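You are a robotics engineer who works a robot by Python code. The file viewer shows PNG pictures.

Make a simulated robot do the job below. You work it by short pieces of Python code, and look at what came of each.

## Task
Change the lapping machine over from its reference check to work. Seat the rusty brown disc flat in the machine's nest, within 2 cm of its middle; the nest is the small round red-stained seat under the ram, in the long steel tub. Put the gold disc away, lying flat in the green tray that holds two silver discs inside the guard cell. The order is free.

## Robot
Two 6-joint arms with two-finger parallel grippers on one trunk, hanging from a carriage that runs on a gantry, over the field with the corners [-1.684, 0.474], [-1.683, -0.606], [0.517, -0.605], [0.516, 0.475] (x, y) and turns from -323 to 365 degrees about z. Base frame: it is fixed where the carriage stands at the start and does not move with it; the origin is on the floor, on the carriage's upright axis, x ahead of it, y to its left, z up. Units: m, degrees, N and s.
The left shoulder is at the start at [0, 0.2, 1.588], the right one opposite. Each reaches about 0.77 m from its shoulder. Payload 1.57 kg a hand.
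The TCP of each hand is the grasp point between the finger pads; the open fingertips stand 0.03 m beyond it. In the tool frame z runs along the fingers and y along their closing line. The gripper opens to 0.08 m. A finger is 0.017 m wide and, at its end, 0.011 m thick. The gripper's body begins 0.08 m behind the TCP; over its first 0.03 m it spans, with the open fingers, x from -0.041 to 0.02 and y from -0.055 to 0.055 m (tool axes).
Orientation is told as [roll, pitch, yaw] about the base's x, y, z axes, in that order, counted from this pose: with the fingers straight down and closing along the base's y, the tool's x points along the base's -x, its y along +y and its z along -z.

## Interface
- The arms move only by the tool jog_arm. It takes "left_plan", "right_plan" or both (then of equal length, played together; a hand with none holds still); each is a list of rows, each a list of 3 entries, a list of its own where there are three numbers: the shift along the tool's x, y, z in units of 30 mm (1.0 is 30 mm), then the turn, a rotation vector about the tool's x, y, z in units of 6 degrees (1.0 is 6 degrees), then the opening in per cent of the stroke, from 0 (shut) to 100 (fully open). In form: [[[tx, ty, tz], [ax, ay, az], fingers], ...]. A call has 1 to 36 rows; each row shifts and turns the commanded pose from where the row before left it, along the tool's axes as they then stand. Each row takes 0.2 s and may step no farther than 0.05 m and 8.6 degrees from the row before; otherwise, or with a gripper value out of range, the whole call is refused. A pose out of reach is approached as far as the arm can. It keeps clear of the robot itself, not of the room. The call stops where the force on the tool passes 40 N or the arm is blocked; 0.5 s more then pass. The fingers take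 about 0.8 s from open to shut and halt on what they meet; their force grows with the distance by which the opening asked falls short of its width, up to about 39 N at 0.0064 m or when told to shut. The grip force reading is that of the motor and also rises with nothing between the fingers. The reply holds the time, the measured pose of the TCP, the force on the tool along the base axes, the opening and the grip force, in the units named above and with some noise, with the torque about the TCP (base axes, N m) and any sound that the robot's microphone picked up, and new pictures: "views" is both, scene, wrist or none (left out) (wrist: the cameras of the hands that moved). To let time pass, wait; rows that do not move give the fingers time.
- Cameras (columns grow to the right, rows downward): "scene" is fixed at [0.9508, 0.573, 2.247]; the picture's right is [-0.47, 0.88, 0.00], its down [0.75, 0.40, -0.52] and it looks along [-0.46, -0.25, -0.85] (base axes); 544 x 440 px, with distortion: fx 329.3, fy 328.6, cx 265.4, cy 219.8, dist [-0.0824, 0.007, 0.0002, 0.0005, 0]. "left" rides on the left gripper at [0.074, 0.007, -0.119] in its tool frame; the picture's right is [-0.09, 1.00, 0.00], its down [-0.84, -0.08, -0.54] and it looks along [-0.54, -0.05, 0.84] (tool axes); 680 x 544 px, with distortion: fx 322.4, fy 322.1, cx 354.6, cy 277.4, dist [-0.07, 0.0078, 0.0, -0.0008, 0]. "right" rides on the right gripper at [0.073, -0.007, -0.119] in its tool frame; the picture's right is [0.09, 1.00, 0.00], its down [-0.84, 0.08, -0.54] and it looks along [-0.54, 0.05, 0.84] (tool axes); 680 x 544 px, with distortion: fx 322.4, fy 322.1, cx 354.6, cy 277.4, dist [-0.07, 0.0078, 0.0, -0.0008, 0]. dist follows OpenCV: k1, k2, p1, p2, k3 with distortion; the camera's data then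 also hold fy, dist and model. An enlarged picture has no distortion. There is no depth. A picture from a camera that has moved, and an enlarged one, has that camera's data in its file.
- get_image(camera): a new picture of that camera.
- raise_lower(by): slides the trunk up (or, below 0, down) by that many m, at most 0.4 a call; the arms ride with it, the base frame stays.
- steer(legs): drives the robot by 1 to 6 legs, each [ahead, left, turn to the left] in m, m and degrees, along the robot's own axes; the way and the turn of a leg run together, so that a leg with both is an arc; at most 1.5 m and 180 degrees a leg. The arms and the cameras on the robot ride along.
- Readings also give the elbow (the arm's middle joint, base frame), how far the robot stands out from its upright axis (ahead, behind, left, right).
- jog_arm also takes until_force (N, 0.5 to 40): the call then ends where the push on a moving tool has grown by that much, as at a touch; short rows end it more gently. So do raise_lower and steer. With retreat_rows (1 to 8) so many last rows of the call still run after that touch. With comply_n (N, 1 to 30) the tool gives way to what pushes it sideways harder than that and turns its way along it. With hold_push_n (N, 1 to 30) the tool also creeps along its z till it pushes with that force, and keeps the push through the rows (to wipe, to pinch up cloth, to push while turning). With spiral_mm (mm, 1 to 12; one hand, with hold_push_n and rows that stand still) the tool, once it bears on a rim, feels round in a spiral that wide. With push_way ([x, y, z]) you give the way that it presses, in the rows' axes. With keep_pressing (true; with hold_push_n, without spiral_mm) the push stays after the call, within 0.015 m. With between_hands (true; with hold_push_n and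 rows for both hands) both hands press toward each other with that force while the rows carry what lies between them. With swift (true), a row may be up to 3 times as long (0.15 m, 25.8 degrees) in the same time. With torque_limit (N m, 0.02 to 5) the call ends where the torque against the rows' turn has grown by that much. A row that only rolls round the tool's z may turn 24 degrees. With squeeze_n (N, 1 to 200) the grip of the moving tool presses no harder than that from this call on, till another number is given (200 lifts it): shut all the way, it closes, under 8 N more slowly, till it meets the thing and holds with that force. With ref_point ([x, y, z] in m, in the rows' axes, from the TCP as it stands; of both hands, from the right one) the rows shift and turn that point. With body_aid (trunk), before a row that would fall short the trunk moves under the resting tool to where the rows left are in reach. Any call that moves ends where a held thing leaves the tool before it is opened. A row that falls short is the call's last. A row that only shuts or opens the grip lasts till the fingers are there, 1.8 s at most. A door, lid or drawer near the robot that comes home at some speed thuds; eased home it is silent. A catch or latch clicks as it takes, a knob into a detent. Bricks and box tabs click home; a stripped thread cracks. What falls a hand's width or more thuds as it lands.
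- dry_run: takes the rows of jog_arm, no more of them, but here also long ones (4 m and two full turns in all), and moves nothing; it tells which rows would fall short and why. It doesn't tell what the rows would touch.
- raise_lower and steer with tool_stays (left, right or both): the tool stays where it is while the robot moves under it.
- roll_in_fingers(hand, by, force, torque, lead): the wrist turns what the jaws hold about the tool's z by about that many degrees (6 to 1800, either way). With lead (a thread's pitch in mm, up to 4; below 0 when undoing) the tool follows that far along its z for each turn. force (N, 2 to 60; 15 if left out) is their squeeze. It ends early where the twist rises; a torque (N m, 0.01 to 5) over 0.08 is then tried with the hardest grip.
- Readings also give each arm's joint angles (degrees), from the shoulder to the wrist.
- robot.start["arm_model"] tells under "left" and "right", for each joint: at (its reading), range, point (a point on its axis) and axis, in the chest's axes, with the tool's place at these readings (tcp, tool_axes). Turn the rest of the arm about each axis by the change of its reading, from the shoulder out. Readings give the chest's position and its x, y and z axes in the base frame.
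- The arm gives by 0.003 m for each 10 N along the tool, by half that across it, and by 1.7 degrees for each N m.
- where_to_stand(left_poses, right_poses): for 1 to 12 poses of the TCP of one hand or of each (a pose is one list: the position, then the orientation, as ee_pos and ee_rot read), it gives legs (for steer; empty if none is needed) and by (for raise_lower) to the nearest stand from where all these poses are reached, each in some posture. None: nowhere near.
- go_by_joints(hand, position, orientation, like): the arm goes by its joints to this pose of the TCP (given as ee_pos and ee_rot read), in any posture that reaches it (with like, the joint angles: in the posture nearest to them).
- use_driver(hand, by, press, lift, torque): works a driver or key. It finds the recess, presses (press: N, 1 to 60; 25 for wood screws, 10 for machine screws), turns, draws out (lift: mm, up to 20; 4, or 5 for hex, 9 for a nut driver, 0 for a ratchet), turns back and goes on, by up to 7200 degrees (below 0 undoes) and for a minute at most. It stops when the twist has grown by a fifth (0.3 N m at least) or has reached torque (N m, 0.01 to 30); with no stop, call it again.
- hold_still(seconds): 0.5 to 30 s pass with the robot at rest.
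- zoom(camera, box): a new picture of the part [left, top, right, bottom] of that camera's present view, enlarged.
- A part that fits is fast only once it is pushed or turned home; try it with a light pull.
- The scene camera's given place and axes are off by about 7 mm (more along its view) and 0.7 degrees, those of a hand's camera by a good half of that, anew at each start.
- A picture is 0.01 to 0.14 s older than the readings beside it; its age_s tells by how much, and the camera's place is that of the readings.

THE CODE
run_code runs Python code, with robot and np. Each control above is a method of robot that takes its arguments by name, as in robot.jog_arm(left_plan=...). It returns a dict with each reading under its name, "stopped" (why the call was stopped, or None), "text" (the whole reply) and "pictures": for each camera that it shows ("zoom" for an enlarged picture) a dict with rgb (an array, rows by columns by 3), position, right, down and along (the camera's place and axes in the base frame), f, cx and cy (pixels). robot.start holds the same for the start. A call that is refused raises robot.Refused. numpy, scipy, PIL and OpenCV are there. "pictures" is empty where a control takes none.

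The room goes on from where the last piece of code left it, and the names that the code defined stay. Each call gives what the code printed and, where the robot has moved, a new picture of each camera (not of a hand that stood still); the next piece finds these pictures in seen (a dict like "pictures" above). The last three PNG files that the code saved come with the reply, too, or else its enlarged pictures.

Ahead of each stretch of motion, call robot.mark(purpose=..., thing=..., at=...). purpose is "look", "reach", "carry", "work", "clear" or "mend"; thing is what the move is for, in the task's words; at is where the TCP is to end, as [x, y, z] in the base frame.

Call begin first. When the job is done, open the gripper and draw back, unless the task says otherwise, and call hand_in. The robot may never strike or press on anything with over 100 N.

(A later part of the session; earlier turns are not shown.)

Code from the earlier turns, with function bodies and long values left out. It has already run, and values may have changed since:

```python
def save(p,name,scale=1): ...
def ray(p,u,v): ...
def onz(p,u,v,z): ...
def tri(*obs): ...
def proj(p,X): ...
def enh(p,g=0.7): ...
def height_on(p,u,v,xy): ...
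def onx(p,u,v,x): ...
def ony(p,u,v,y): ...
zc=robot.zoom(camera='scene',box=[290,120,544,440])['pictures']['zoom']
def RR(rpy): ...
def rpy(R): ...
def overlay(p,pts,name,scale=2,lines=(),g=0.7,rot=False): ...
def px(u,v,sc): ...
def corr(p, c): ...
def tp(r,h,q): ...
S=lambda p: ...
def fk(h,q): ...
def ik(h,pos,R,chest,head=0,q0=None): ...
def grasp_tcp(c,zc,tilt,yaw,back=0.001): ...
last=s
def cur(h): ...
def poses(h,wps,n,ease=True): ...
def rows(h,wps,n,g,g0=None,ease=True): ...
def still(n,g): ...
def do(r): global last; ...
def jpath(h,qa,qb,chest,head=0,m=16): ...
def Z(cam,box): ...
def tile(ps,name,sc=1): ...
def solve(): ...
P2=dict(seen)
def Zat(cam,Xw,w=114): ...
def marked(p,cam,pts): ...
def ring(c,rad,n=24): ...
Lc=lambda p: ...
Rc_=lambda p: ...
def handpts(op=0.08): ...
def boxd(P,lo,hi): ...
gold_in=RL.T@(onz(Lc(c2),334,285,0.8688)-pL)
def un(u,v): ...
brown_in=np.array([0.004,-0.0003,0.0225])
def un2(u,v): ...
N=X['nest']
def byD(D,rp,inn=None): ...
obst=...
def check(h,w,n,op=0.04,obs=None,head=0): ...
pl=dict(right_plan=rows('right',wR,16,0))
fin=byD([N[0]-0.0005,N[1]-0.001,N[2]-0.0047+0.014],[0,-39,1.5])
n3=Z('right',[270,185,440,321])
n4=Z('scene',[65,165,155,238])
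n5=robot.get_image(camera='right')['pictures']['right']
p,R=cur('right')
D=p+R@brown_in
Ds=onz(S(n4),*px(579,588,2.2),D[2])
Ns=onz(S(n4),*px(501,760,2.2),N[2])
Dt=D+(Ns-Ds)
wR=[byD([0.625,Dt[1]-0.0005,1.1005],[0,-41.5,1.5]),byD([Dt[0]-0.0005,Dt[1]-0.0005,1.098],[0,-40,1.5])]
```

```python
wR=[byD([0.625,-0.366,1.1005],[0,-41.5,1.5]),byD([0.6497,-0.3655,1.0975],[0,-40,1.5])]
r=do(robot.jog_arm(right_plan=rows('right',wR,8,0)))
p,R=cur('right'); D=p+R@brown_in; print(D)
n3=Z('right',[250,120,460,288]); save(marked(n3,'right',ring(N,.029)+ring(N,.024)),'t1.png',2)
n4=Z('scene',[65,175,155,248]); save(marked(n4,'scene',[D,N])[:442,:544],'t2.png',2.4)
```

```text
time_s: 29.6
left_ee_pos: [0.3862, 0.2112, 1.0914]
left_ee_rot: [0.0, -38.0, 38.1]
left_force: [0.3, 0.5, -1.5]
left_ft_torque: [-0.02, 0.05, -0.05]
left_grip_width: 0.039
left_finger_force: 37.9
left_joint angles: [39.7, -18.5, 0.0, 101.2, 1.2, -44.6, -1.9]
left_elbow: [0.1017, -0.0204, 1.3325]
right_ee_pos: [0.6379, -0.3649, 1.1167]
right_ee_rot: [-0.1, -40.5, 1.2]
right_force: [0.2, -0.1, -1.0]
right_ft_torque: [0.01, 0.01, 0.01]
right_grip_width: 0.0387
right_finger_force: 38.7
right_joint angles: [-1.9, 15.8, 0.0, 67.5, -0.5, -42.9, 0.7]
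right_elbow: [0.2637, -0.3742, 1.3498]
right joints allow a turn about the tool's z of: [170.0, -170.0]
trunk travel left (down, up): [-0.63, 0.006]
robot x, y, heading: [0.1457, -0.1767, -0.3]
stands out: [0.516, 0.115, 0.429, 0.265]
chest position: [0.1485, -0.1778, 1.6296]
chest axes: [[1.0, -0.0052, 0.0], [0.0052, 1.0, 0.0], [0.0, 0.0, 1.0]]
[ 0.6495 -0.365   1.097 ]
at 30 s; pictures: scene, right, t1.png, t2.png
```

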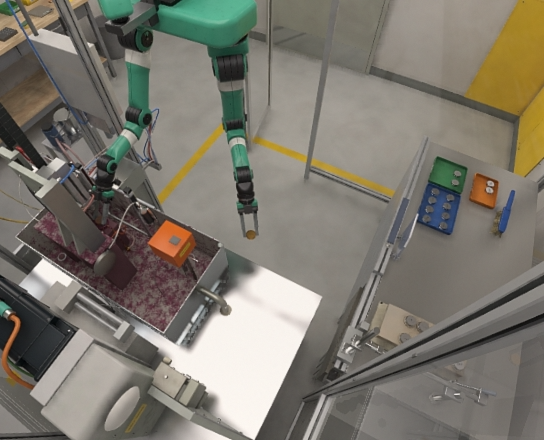

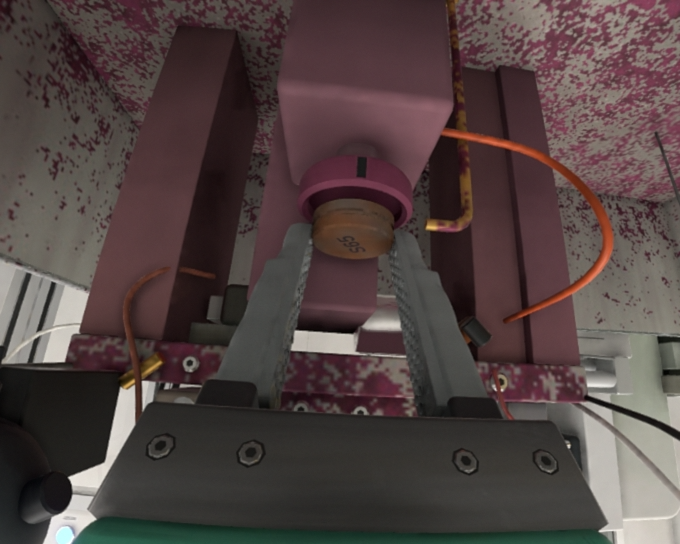

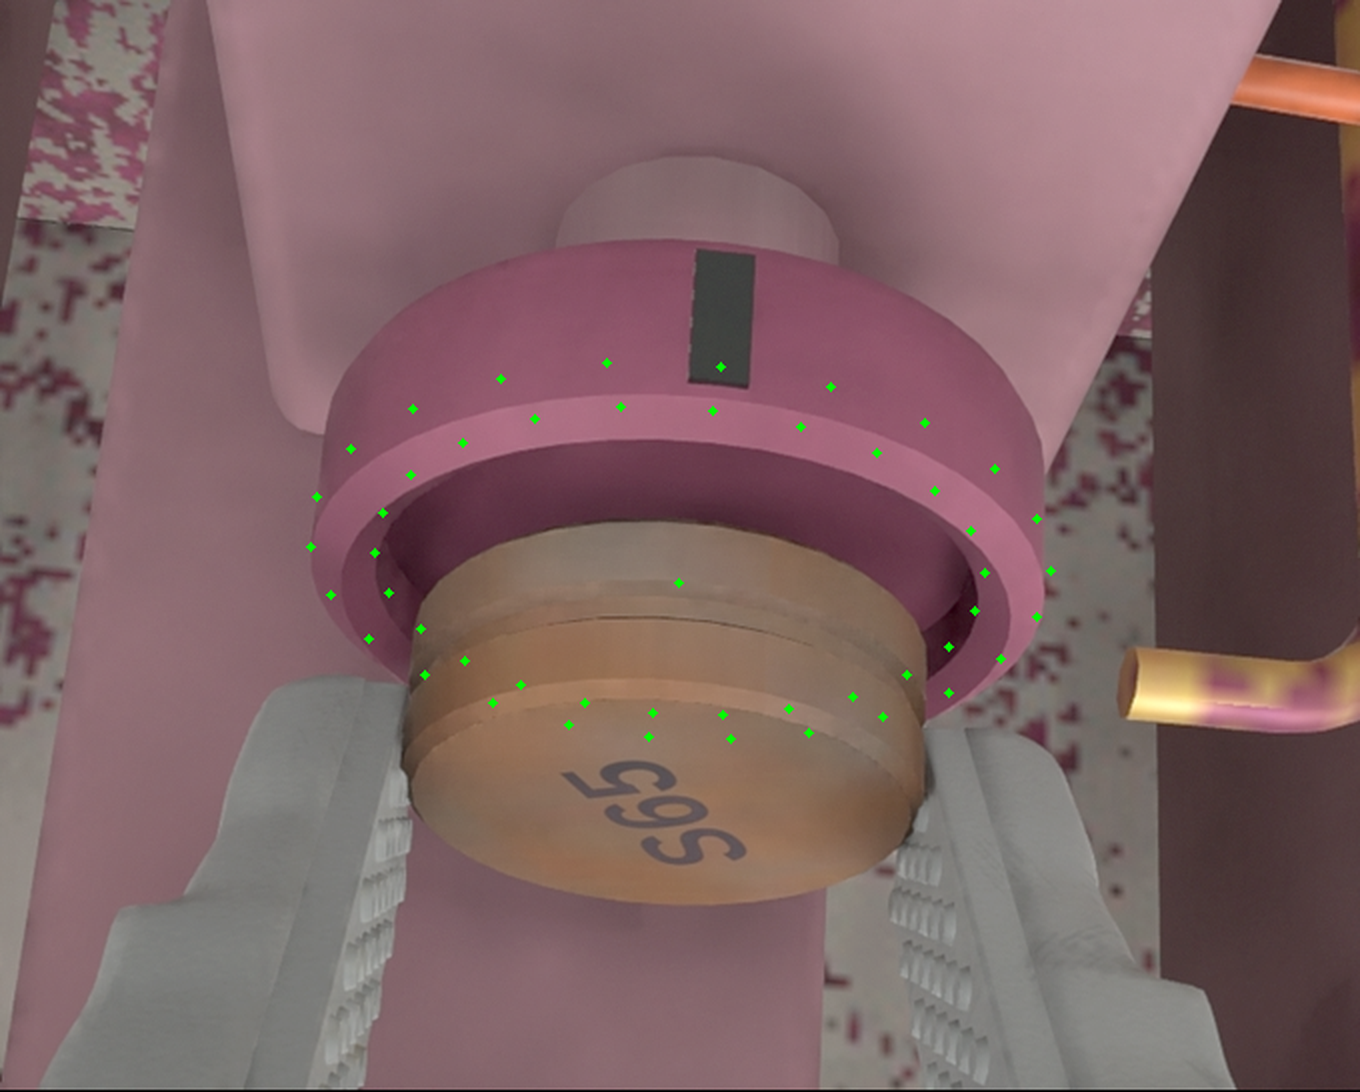

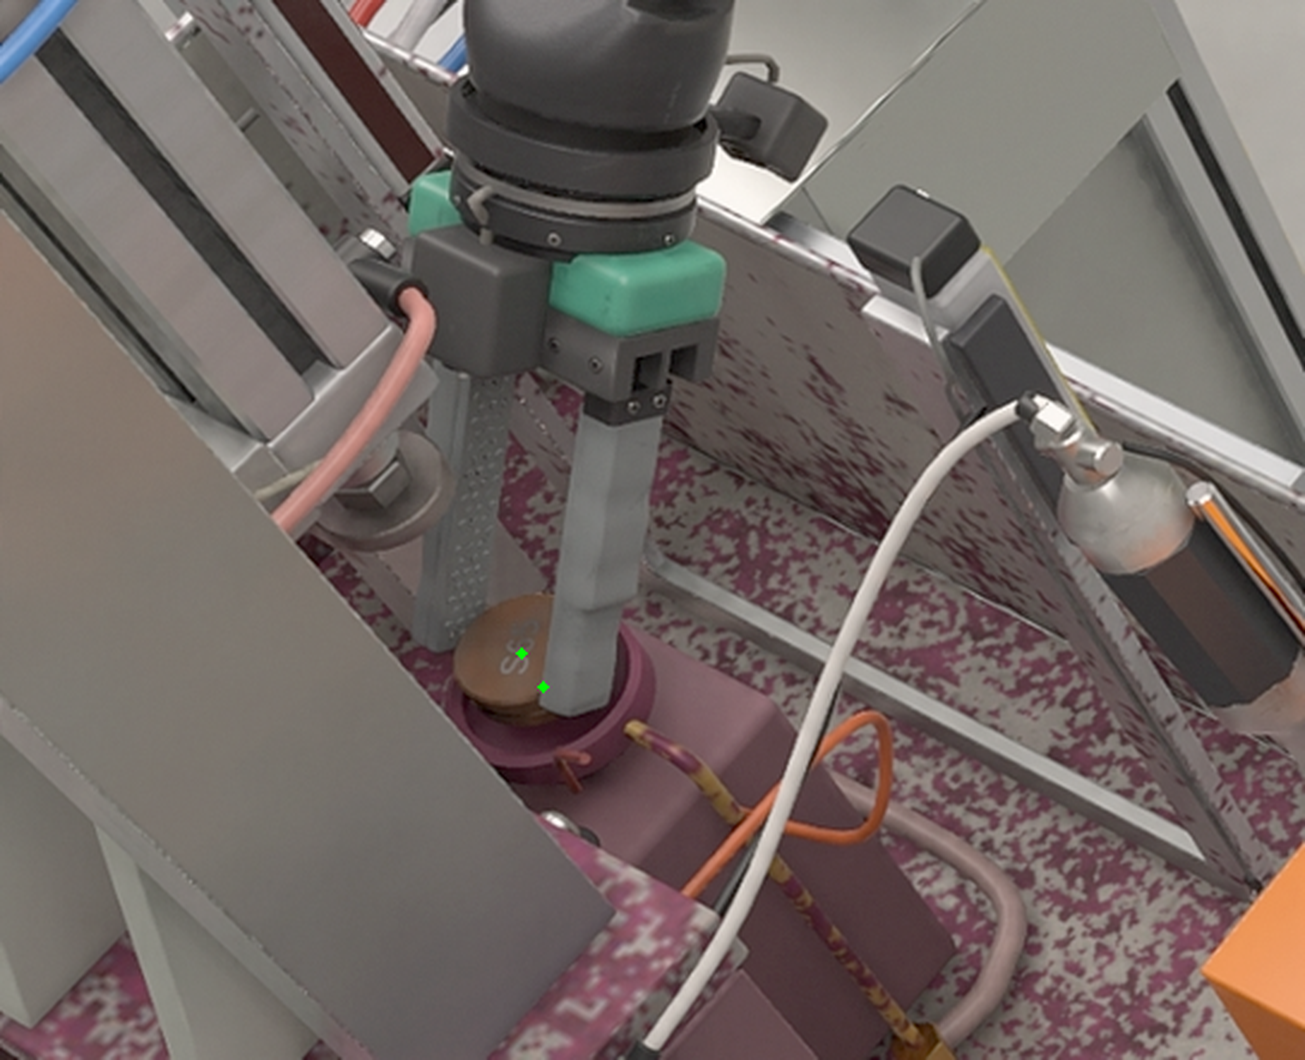

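```python
wR=[byD([0.6503,-0.3655,1.093],[0,-39.0,1.3]),byD([0.6505,-0.3655,1.0865],[0,-38.7,1.3])]
r=do(robot.jog_arm(right_plan=rows('right',wR,9,0,ease=False),until_force=3))
p,R=cur('right'); D=p+R@brown_in; print(D)
n3=Z('right',[250,140,460,308]); save(np.rot90(enh(n3),2),'t1.png',2)
n4=Z('scene',[65,175,155,248]); save(marked(n4,'scene',[D,N])[:442,:544],'t2.png',2.4)
```

```text
time_s: 32.2
left_ee_pos: [0.3862, 0.2112, 1.0913]
left_ee_rot: [0.0, -38.0, 38.1]
left_force: [-0.9, 0.4, -1.2]
left_ft_torque: [0.0, 0.05, 0.01]
left_grip_width: 0.039
left_finger_force: 39.1
left_joint angles: [39.7, -18.5, 0.0, 101.1, 1.2, -44.6, -1.9]
left_elbow: [0.1017, -0.0204, 1.3325]
right_ee_pos: [0.6403, -0.367, 1.1078]
right_ee_rot: [0.2, -38.4, 1.2]
right_force: [-0.8, -0.1, 0.7]
right_ft_torque: [-0.03, -0.03, 0.0]
right_grip_width: 0.0387
right_finger_force: 38.5
right_joint angles: [-1.4, 18.2, 0.0, 63.0, 0.5, -42.8, -0.4]
right_elbow: [0.2679, -0.3744, 1.3545]
right joints allow a turn about the tool's z of: [170.0, -170.0]
trunk travel left (down, up): [-0.63, 0.006]
robot x, y, heading: [0.1458, -0.1767, -0.3]
stands out: [0.519, 0.115, 0.429, 0.264]
chest position: [0.1485, -0.1778, 1.6296]
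chest axes: [[1.0, -0.0051, 0.0], [0.0051, 1.0, 0.0], [0.0, 0.0, 1.0]]
stopped in row 9 (right hand): the force on the tool changed by as much as was asked; the commanded pose now lies on the row's line, as far along as the tool got
[ 0.6511 -0.367   1.0877]
at 32 s; pictures: scene, right, t1.png, t2.png
```

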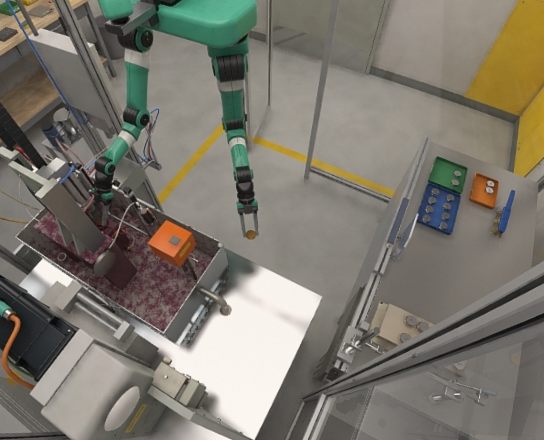

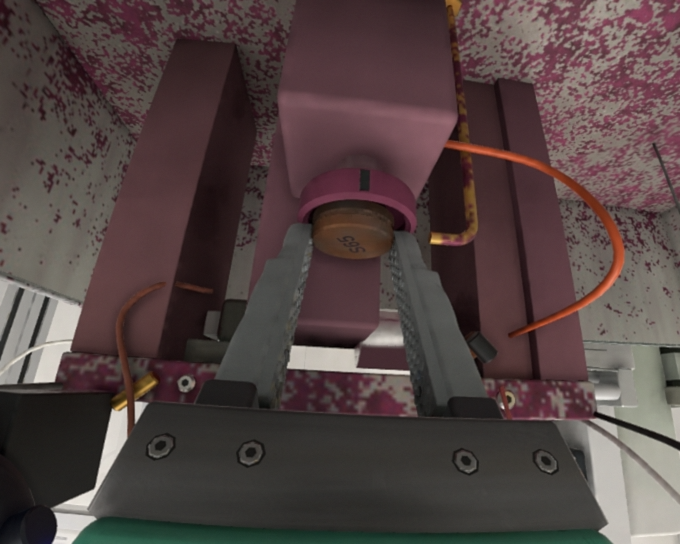

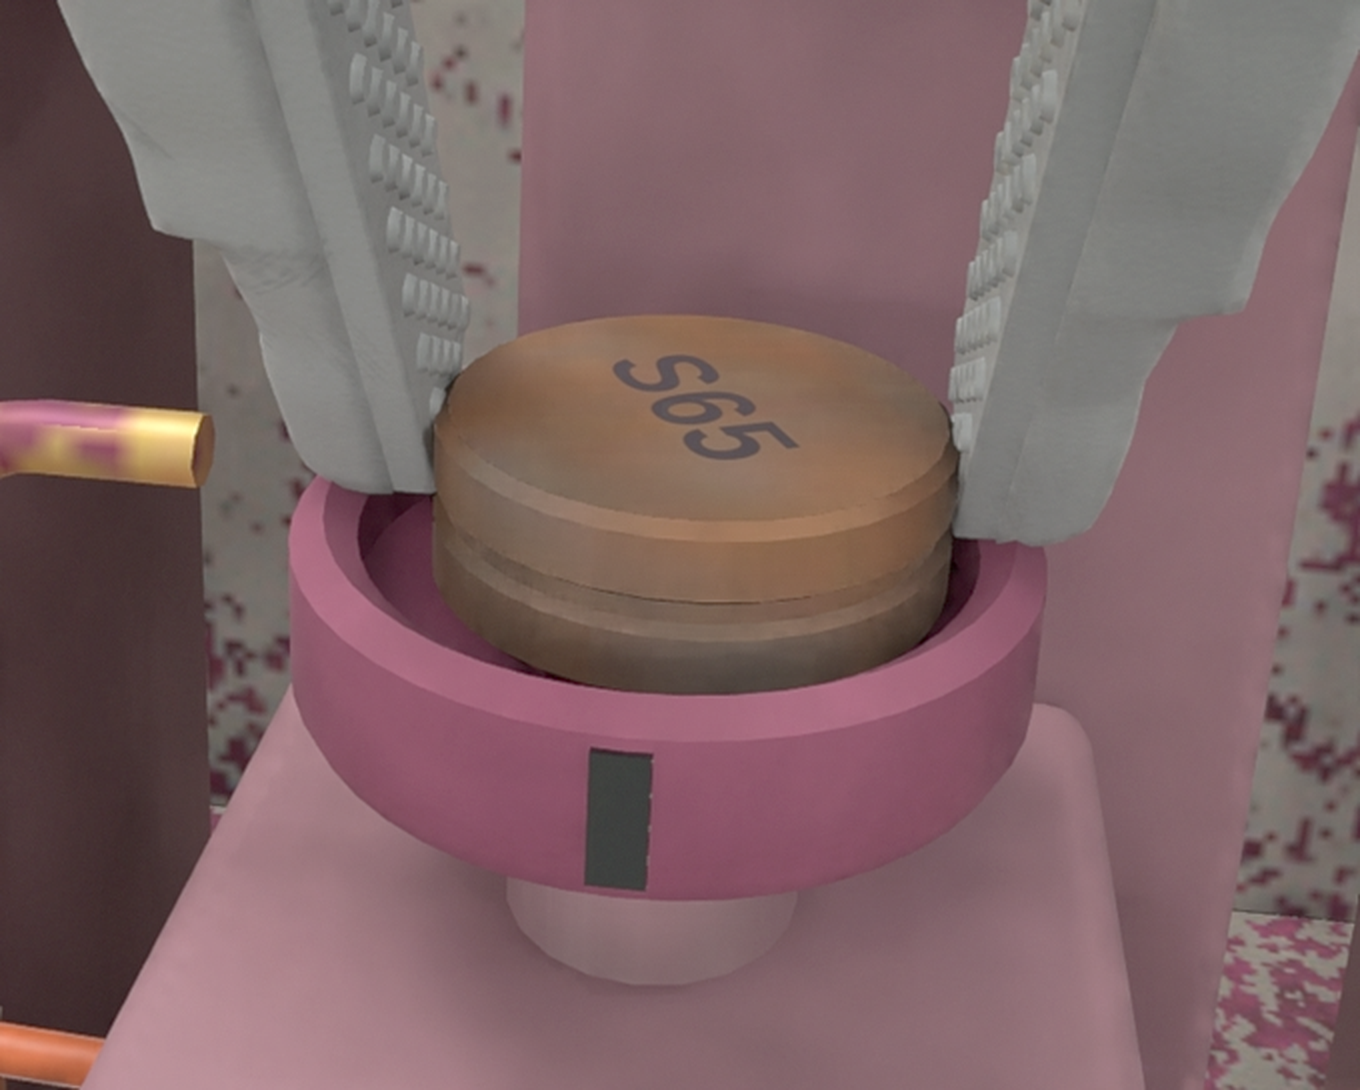

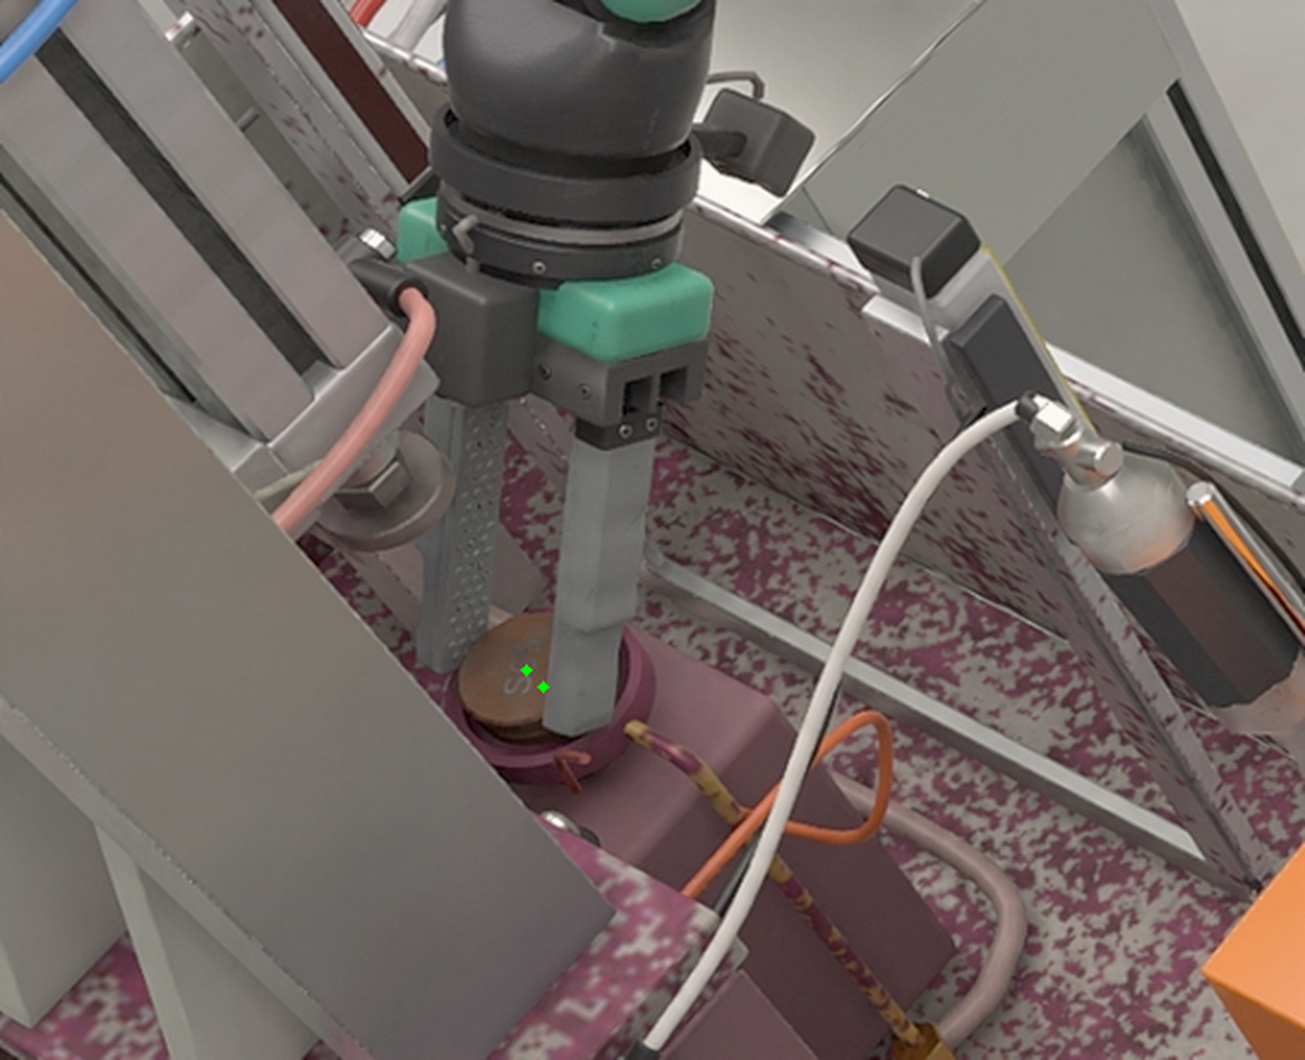

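```python
p,R=cur('right')
wR=[(p+[-0.012,0,0.012],RR([0,-39,1.2])),(np.array([0.59,-0.367,1.135]),RR([0,-41,1.2])),(np.array([0.52,-0.367,1.151]),RR([0,-43,1.2])),(np.array([0.425,-0.367,1.153]),RR([0,-43,1.2]))]
check('right',wR,13,op=0.08)
rp=rows('right',wR,13,57)
for i,g in zip(range(5,13),[68,79,90,100,100,100,100,100]): rp[i][2]=g
rp=still(2,57)+rp
t=robot.dry_run(right_plan=rp)['text']; print(t)
if 'every row' in t:
    robot.mark(purpose='clear',thing='rusty brown disc',at=wR[-1][0].tolist())
    r=do(robot.jog_arm(right_plan=rp))
    n6=Zat('right',N); save(np.rot90(marked(n6,'right',ring(N,.029)),2),'t1.png',1.5)
    n7=Z('scene',[80,195,125,240]); save(enh(n7),'t2.png',2)
```

```text
[ 0.6353 -0.367   1.1137] [ -1.2  16.1   0.   67.7   0.1 -45.2  -0.1] 0.0 {'rim': 0.047, 'postL': 0.039, 'postR': 0.064, 'pad': 0.019, 'cyl': 0.021, 'fit': 0.014}
[ 0.6264 -0.367   1.121 ] [ -1.3  13.5   0.   73.1  -0.1 -47.5   0.1] 0.0 {'rim': 0.053, 'postL': 0.039, 'postR': 0.064, 'pad': 0.03, 'cyl': 0.023, 'fit': 0.017}
[ 0.6123 -0.367   1.1277] [ -1.3   9.9   0.   79.4  -0.1 -49.3   0.2] 0.0 {'rim': 0.06, 'postL': 0.039, 'postR': 0.064, 'pad': 0.047, 'cyl': 0.035, 'fit': 0.025}
[ 0.5937 -0.367   1.1339] [ -1.4   5.5   0.   86.1  -0.2 -50.7   0.3] 0.0 {'rim': 0.07, 'postL': 0.038, 'postR': 0.064, 'pad': 0.062, 'cyl': 0.054, 'fit': 0.037}
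[ 0.5727 -0.367   1.1403] [ -1.5   0.8   0.   92.7  -0.3 -51.9   0.4] 0.0 {'rim': 0.074, 'postL': 0.038, 'postR': 0.064, 'pad': 0.071, 'cyl': 0.077, 'fit': 0.056}
[ 0.5496 -0.367   1.1466] [ -1.7  -4.    0.   99.1  -0.4 -52.6   0.6] 0.0 {'rim': 0.059, 'postL': 0.037, 'postR': 0.065, 'pad': 0.081, 'cyl': 0.101, 'fit': 0.079}
[ 0.5258 -0.367   1.1506] [ -1.8  -8.8   0.  104.5  -0.5 -52.7   0.8] 0.0 {'rim': 0.045, 'postL': 0.037, 'postR': 0.065, 'pad': 0.096, 'cyl': 0.117, 'fit': 0.104}
[ 0.5024 -0.367   1.1517] [ -2.1 -13.2   0.  108.7  -0.7 -52.5   1.1] 0.0 {'rim': 0.028, 'postL': 0.037, 'postR': 0.066, 'pad': 0.115, 'cyl': 0.131, 'fit': 0.127}
[ 0.4804 -0.367   1.1523] [ -2.3 -17.4   0.  112.2  -1.  -51.8   1.4] 0.0 {'rim': 0.024, 'postL': 0.037, 'postR': 0.066, 'pad': 0.134, 'cyl': 0.148, 'fit': 0.143}
[ 0.4609 -0.367   1.1527] [ -2.6 -21.1   0.  114.9  -1.2 -50.9   1.8] 0.0 {'rim': 0.028, 'postL': 0.045, 'postR': 0.07, 'pad': 0.152, 'cyl': 0.163, 'fit': 0.156}
[ 0.4447 -0.367   1.1529] [ -2.9 -24.2   0.  116.9  -1.5 -49.8   2.2] 0.0 {'rim': 0.039, 'postL': 0.056, 'postR': 0.077, 'pad': 0.167, 'cyl': 0.177, 'fit': 0.169}
[ 0.4326 -0.367   1.153 ] [ -3.1 -26.5   0.  118.3  -1.8 -48.8   2.6] 0.0 {'rim': 0.048, 'postL': 0.066, 'postR': 0.084, 'pad': 0.178, 'cyl': 0.187, 'fit': 0.178}
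[ 0.425 -0.367  1.153] [ -3.3 -28.    0.  119.1  -2.  -48.2   2.9] 0.0 {'rim': 0.053, 'postL': 0.072, 'postR': 0.089, 'pad': 0.186, 'cyl': 0.194, 'fit': 0.184}
every row is in reach
time_s: 35.9
left_ee_pos: [0.3862, 0.2112, 1.0913]
left_ee_rot: [0.0, -38.0, 38.1]
left_force: [-0.5, -0.4, -0.8]
left_ft_torque: [-0.02, 0.02, -0.01]
left_grip_width: 0.039
left_finger_force: 38.7
left_joint angles: [39.7, -18.5, 0.0, 101.2, 1.2, -44.6, -1.9]
left_elbow: [0.1017, -0.0204, 1.3325]
right_ee_pos: [0.4251, -0.3651, 1.1535]
right_ee_rot: [0.0, -42.9, 1.3]
right_force: [-1.0, -0.1, -1.0]
right_ft_torque: [0.02, -0.03, -0.01]
right_grip_width: 0.0803
right_finger_force: 0.1
right_joint angles: [-4.3, -27.7, 0.0, 119.1, -2.5, -48.7, 3.6]
right_elbow: [0.0396, -0.3847, 1.3461]
right joints allow a turn about the tool's z of: [170.0, -170.0]
trunk travel left (down, up): [-0.63, 0.006]
robot x, y, heading: [0.1457, -0.1767, -0.3]
stands out: [0.305, 0.167, 0.429, 0.267]
chest position: [0.1485, -0.1778, 1.6296]
chest axes: [[1.0, -0.0052, -0.0001], [0.0052, 1.0, -0.0001], [0.0001, 0.0001, 1.0]]
at 36 s; pictures: scene, right, t1.png, t2.png
```

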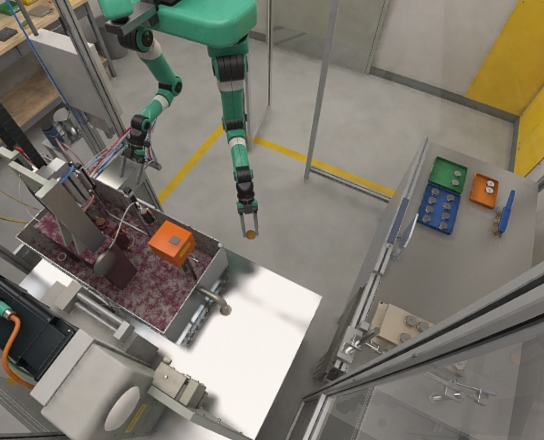

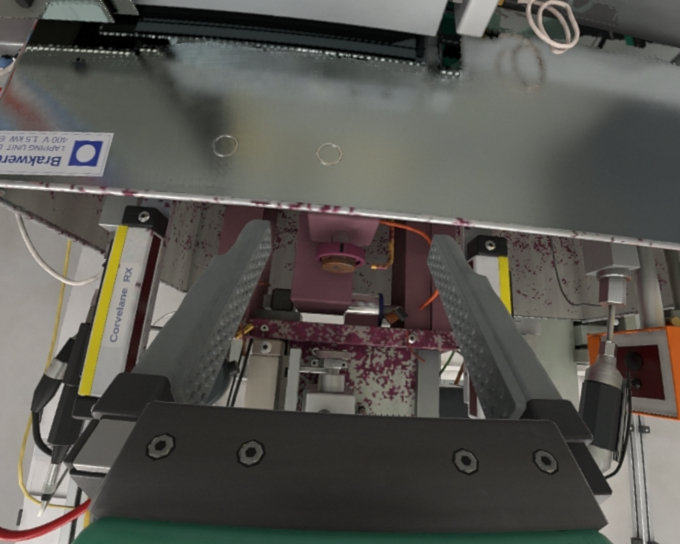

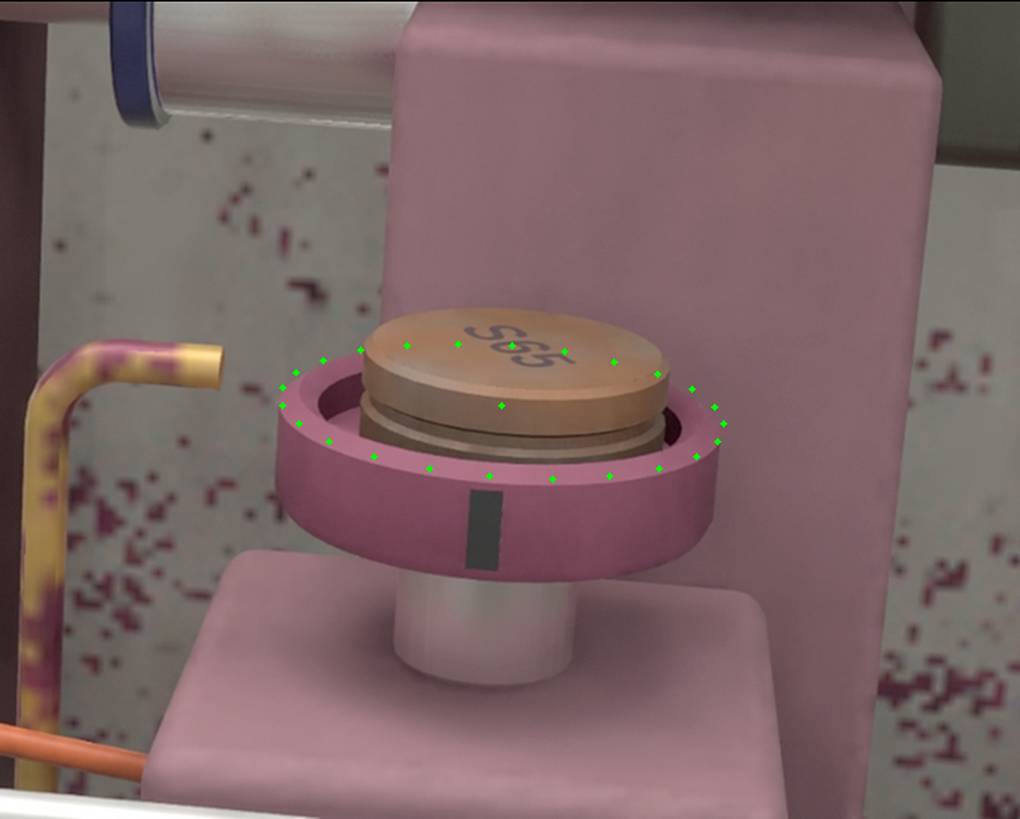

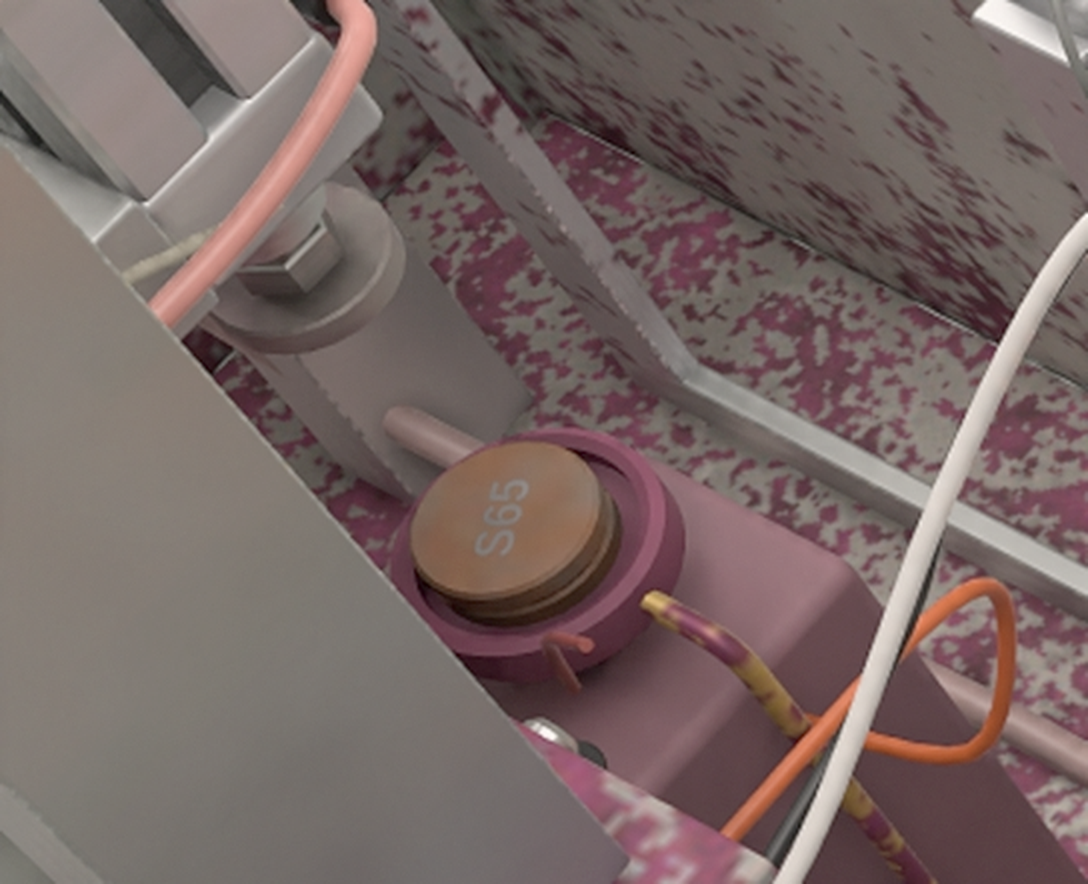

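```python
g1=Z('scene',[405,140,495,213]); save(enh(g1),'t1.png',2.5)
a=robot.where_to_stand(left_poses=[[-0.51,0.88,0.93,0,-38,90]]); print(a['text'])
a=robot.where_to_stand(left_poses=[[-1.1,0.6,1.1,0,-70,150]],right_poses=[[0.1,0.6,1.1,0,-70,30]]); print(a['text'])
print('table foot',tri((Rc_(P2['right']),*un(188,528)),(S(zc),*px(722,577,2.4))))
Ft=tri((Rc_(P2['right']),*un(188,528)),(S(zc),*px(722,577,2.4)))[0]
print(ony(Rc_(P2['right']),*un(226,572),Ft[1]+0.02))
```

```text
legs: [[-0.675, 0.45, 0.0]]
by: -0.2
legs: [[-0.525, 0.45, 0.0], [0.0, 0.0, 60.0]]
by: -0.3
table foot (array([0.3611, 0.8125, 0.9385]), [0.0003, 0.0003])
[0.3857 0.8325 0.8844]
at 36 s; pictures: scene, t1.png
```

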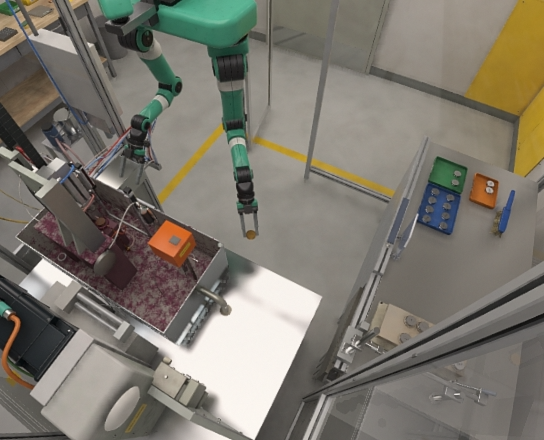

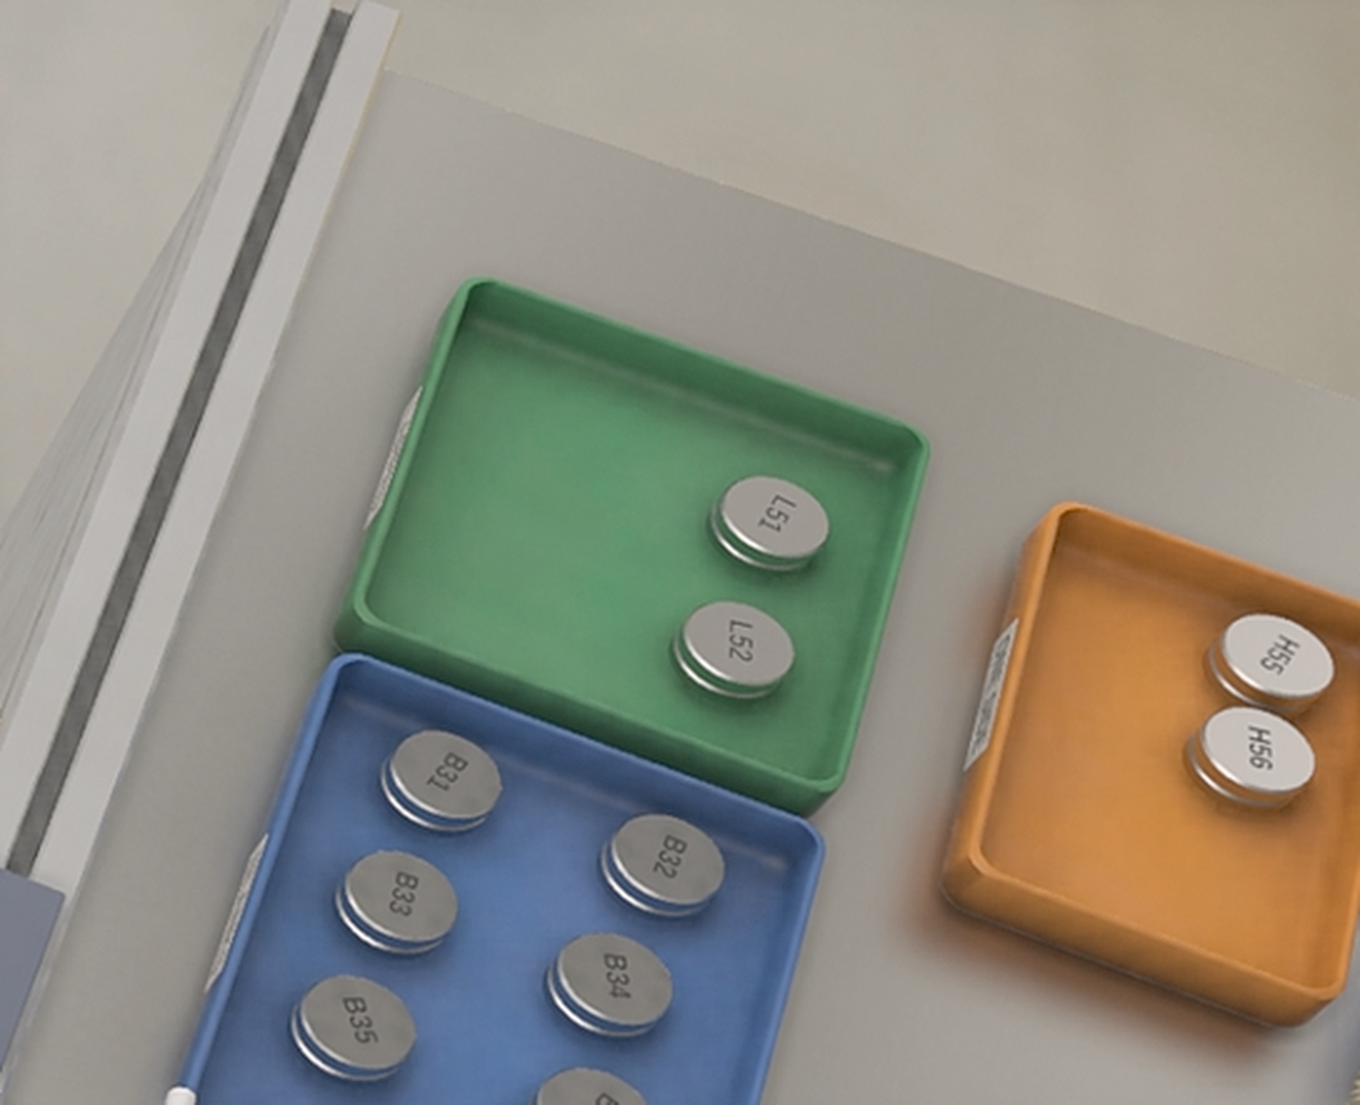

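```python
tc=[onz(S(g1),*px(u,v,2.5),0.912) for u,v in [(470,275),(932,432),(838,795),(350,612)]]; print(tc)
print([onz(S(g1),*px(u,v,2.5),0.902) for u,v in [(775,517),(738,643)]],'rail',onz(S(g1),*px(250,380,2.5),0.9155))
ch=np.array(last['chest position']); hd=np.degrees(np.arctan2(last['chest axes'][0][1],last['chest axes'][0][0]))
def r2(a): a=np.radians(a); return np.array([[np.cos(a),-np.sin(a)],[np.sin(a),np.cos(a)]])
pL,RL=cur('left'); rel=(pL+RL@gold_in-ch)[:2]
turn=52; goal=np.array([np.mean([c[0] for c in tc]),0.86])-r2(turn)@rel; dlt=(goal-ch[:2])/2; k=np.sinc(13/180)
legs=[[*(r2(-(hd+a))@dlt/k).round(4).tolist(),26] for a in (13,39)]; print(goal,legs)
robot.mark(purpose='carry',thing='gold disc',at=[float(np.mean([c[0] for c in tc])),0.885,0.92])
r=do(robot.steer(legs=legs))
```

```text
[array([-0.6115,  0.8423,  0.912 ]), array([-0.614 ,  1.0195,  0.912 ]), array([-0.4148,  1.0194,  0.912 ]), array([-0.4158,  0.8402,  0.912 ])]
[array([-0.5518,  0.9766,  0.902 ]), array([-0.4811,  0.976 ,  0.902 ])] rail [-0.5103  0.7778  0.9155]
[-0.354   0.4206] [[-0.1809, 0.3501, 26], [-0.0091, 0.394, 26]]
time_s: 40.5
left_ee_pos: [-0.5024, 0.8487, 1.0908]
left_ee_rot: [-0.1, -38.0, 89.4]
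left_force: [-0.5, -1.2, -1.7]
left_ft_torque: [-0.04, -0.05, -0.01]
left_grip_width: 0.039
left_finger_force: 38.9
left_joint angles: [39.6, -18.5, 0.0, 101.2, 1.2, -44.6, -1.8]
left_elbow: [-0.5019, 0.4786, 1.3327]
right_ee_pos: [-0.0276, 0.5184, 1.1548]
right_ee_rot: [-0.1, -42.7, 52.8]
right_force: [-0.7, -0.5, -0.4]
right_ft_torque: [-0.01, 0.02, 0.0]
right_grip_width: 0.0803
right_finger_force: 0.1
right_joint angles: [-4.2, -27.6, 0.0, 119.1, -2.4, -48.7, 3.5]
right_elbow: [-0.2526, 0.2012, 1.3455]
trunk travel left (down, up): [-0.63, 0.006]
robot x, y, heading: [-0.3433, 0.421, 50.8]
stands out: [0.305, 0.166, 0.429, 0.267]
chest position: [-0.3477, 0.4186, 1.6304]
chest axes: [[0.6289, 0.7775, 0.0], [-0.7775, 0.6289, 0.0], [0.0, 0.0, 1.0]]
at 40 s; pictures: scene, right, left
```

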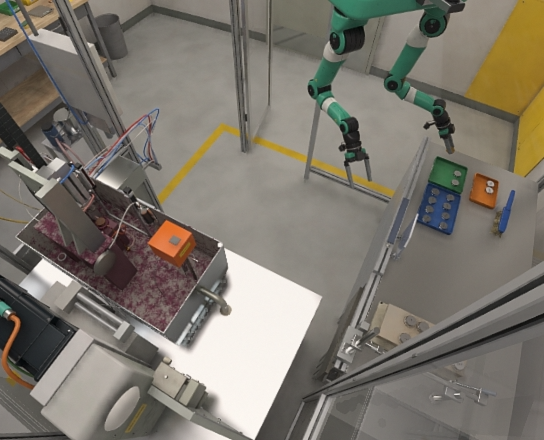

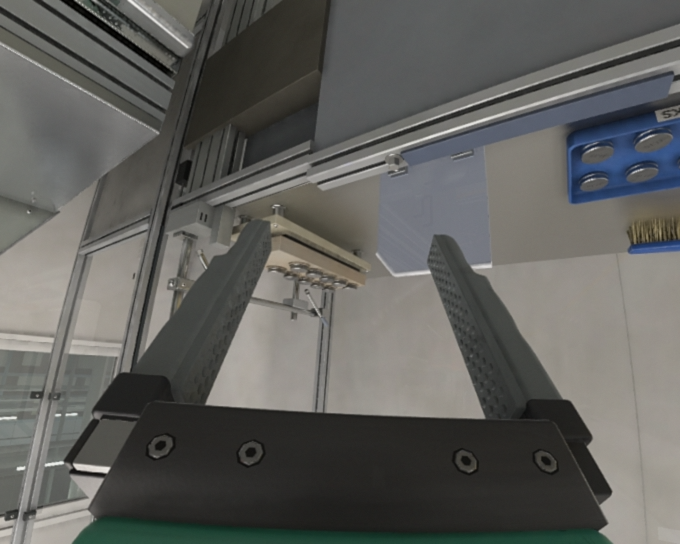

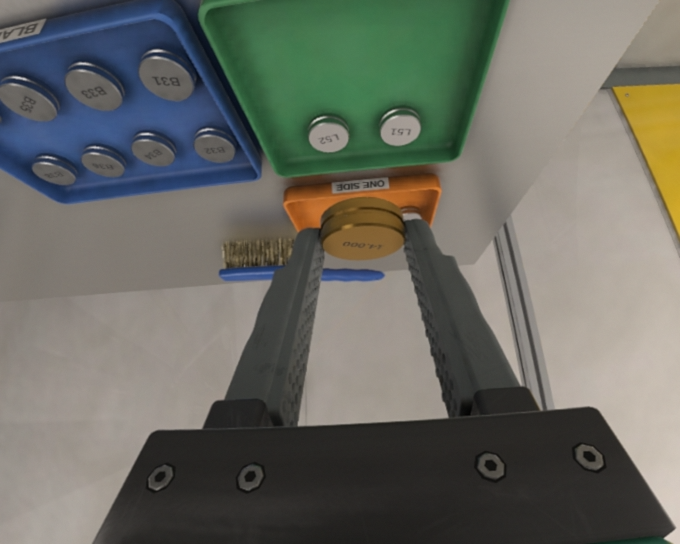

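```python
P5=dict(seen)
for nm,a,b in (('L51',(775,517),(401,130)),('L52',(738,643),(329,137)),('B31',(444,773),(167,78)),('B32',(668,857),(215,148)),('corner',(923,438),(459,158)),('corner2',(833,788),(278,175))):
    print(nm,tri((S(g1),*px(*a,2.5)),(Lc(P5['left']),*b)))
zd=np.mean([tri((S(g1),*px(*a,2.5)),(Lc(P5['left']),*b))[0][2] for a,b in (((775,517),(401,130)),((738,643),(329,137)))]); print(zd)
hd=np.degrees(np.arctan2(last['chest axes'][0][1],last['chest axes'][0][0])); ch=np.array(last['chest position'])
tgtG=byD([-0.513,0.895,zd],[0,-38,91],gold_in); print(tgtG[0])
for dz in (0,-0.08,-0.1,-0.12): print(dz,ik('left',*tgtG,ch+[0,0,dz],hd,last['left_joint angles']))
```

```text
L51 (array([-0.5452,  0.9738,  0.9053]), [0.0024, 0.0024])
L52 (array([-0.4743,  0.9727,  0.9059]), [0.0024, 0.0024])
B31 (array([-0.3596,  0.8876,  0.9064]), [0.0025, 0.0025])
B32 (array([-0.3591,  0.9688,  0.9064]), [0.0028, 0.0028])
corner (array([-0.6095,  1.0167,  0.91  ]), [0.0014, 0.0014])
corner2 (array([-0.4112,  1.0135,  0.9142]), [0.0036, 0.0036])
0.9056175192934932
[-0.513   0.8824  0.9234]
0 (array([41.1, 15.1,  0. , 14.4, -5.3,  6.8,  4.4]), 0.0229, array([-0.507 ,  0.6551,  1.3466]), array([-0.5102,  0.7415,  1.1255]))
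-0.08 (array([ 41.2,  -4.1,   0. ,  64.5,   2. , -22.4,  -2.8]), 0.0, array([-0.5034,  0.5561,  1.2459]), array([-0.5106,  0.7438,  1.1008]))
-0.1 (array([ 41.2,  -6.7,   0. ,  73. ,   1.6, -28.4,  -2.3]), 0.0, array([-0.5028,  0.5421,  1.2257]), array([-0.5106,  0.7438,  1.1008]))
-0.12 (array([ 41.2,  -8.8,   0. ,  80.5,   1.3, -33.8,  -2.1]), 0.0, array([-0.5024,  0.5311,  1.206 ]), array([-0.5106,  0.7438,  1.1008]))
at 40 s; pictures: none, as the robot has not moved
```

```python
tgtG=byD([-0.508,0.895,zd],[0,-38,90],gold_in)
robot.mark(purpose='carry',thing='gold disc',at=tgtG[0].tolist())
r=do(robot.raise_lower(by=-0.125))
P6=robot.get_image(camera='left')['pictures']['left']
save(marked(P6,'left',[[-0.5452,0.9738,0.9053],[-0.4743,0.9727,0.9059]]+ring([-0.508,0.895,0.891],.02)),'t1.png',2)
```

```text
time_s: 42.5
left_ee_pos: [-0.5034, 0.8481, 0.9673]
left_ee_rot: [-0.1, -38.0, 89.4]
left_force: [-0.6, 0.1, -1.8]
left_ft_torque: [-0.06, -0.04, -0.03]
left_grip_width: 0.039
left_finger_force: 38.5
left_joint angles: [39.5, -18.5, 0.0, 101.1, 1.1, -44.6, -1.7]
left_elbow: [-0.5033, 0.4835, 1.2065]
right_ee_pos: [-0.0283, 0.5192, 1.0298]
right_ee_rot: [-0.1, -42.7, 52.8]
right_force: [0.5, -0.1, 0.0]
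right_ft_torque: [-0.02, 0.01, 0.0]
right_grip_width: 0.0803
right_finger_force: 0.0
right_joint angles: [-4.0, -27.7, 0.0, 119.1, -2.3, -48.7, 3.3]
right_elbow: [-0.2569, 0.1991, 1.2219]
trunk travel left (down, up): [-0.505, 0.131]
robot x, y, heading: [-0.3437, 0.4213, 50.8]
stands out: [0.305, 0.167, 0.429, 0.267]
chest position: [-0.3478, 0.4199, 1.5066]
chest axes: [[0.6287, 0.7777, 0.0], [-0.7777, 0.6287, -0.0001], [0.0, 0.0, 1.0]]
at 43 s; pictures: scene, right, left, t1.png
```

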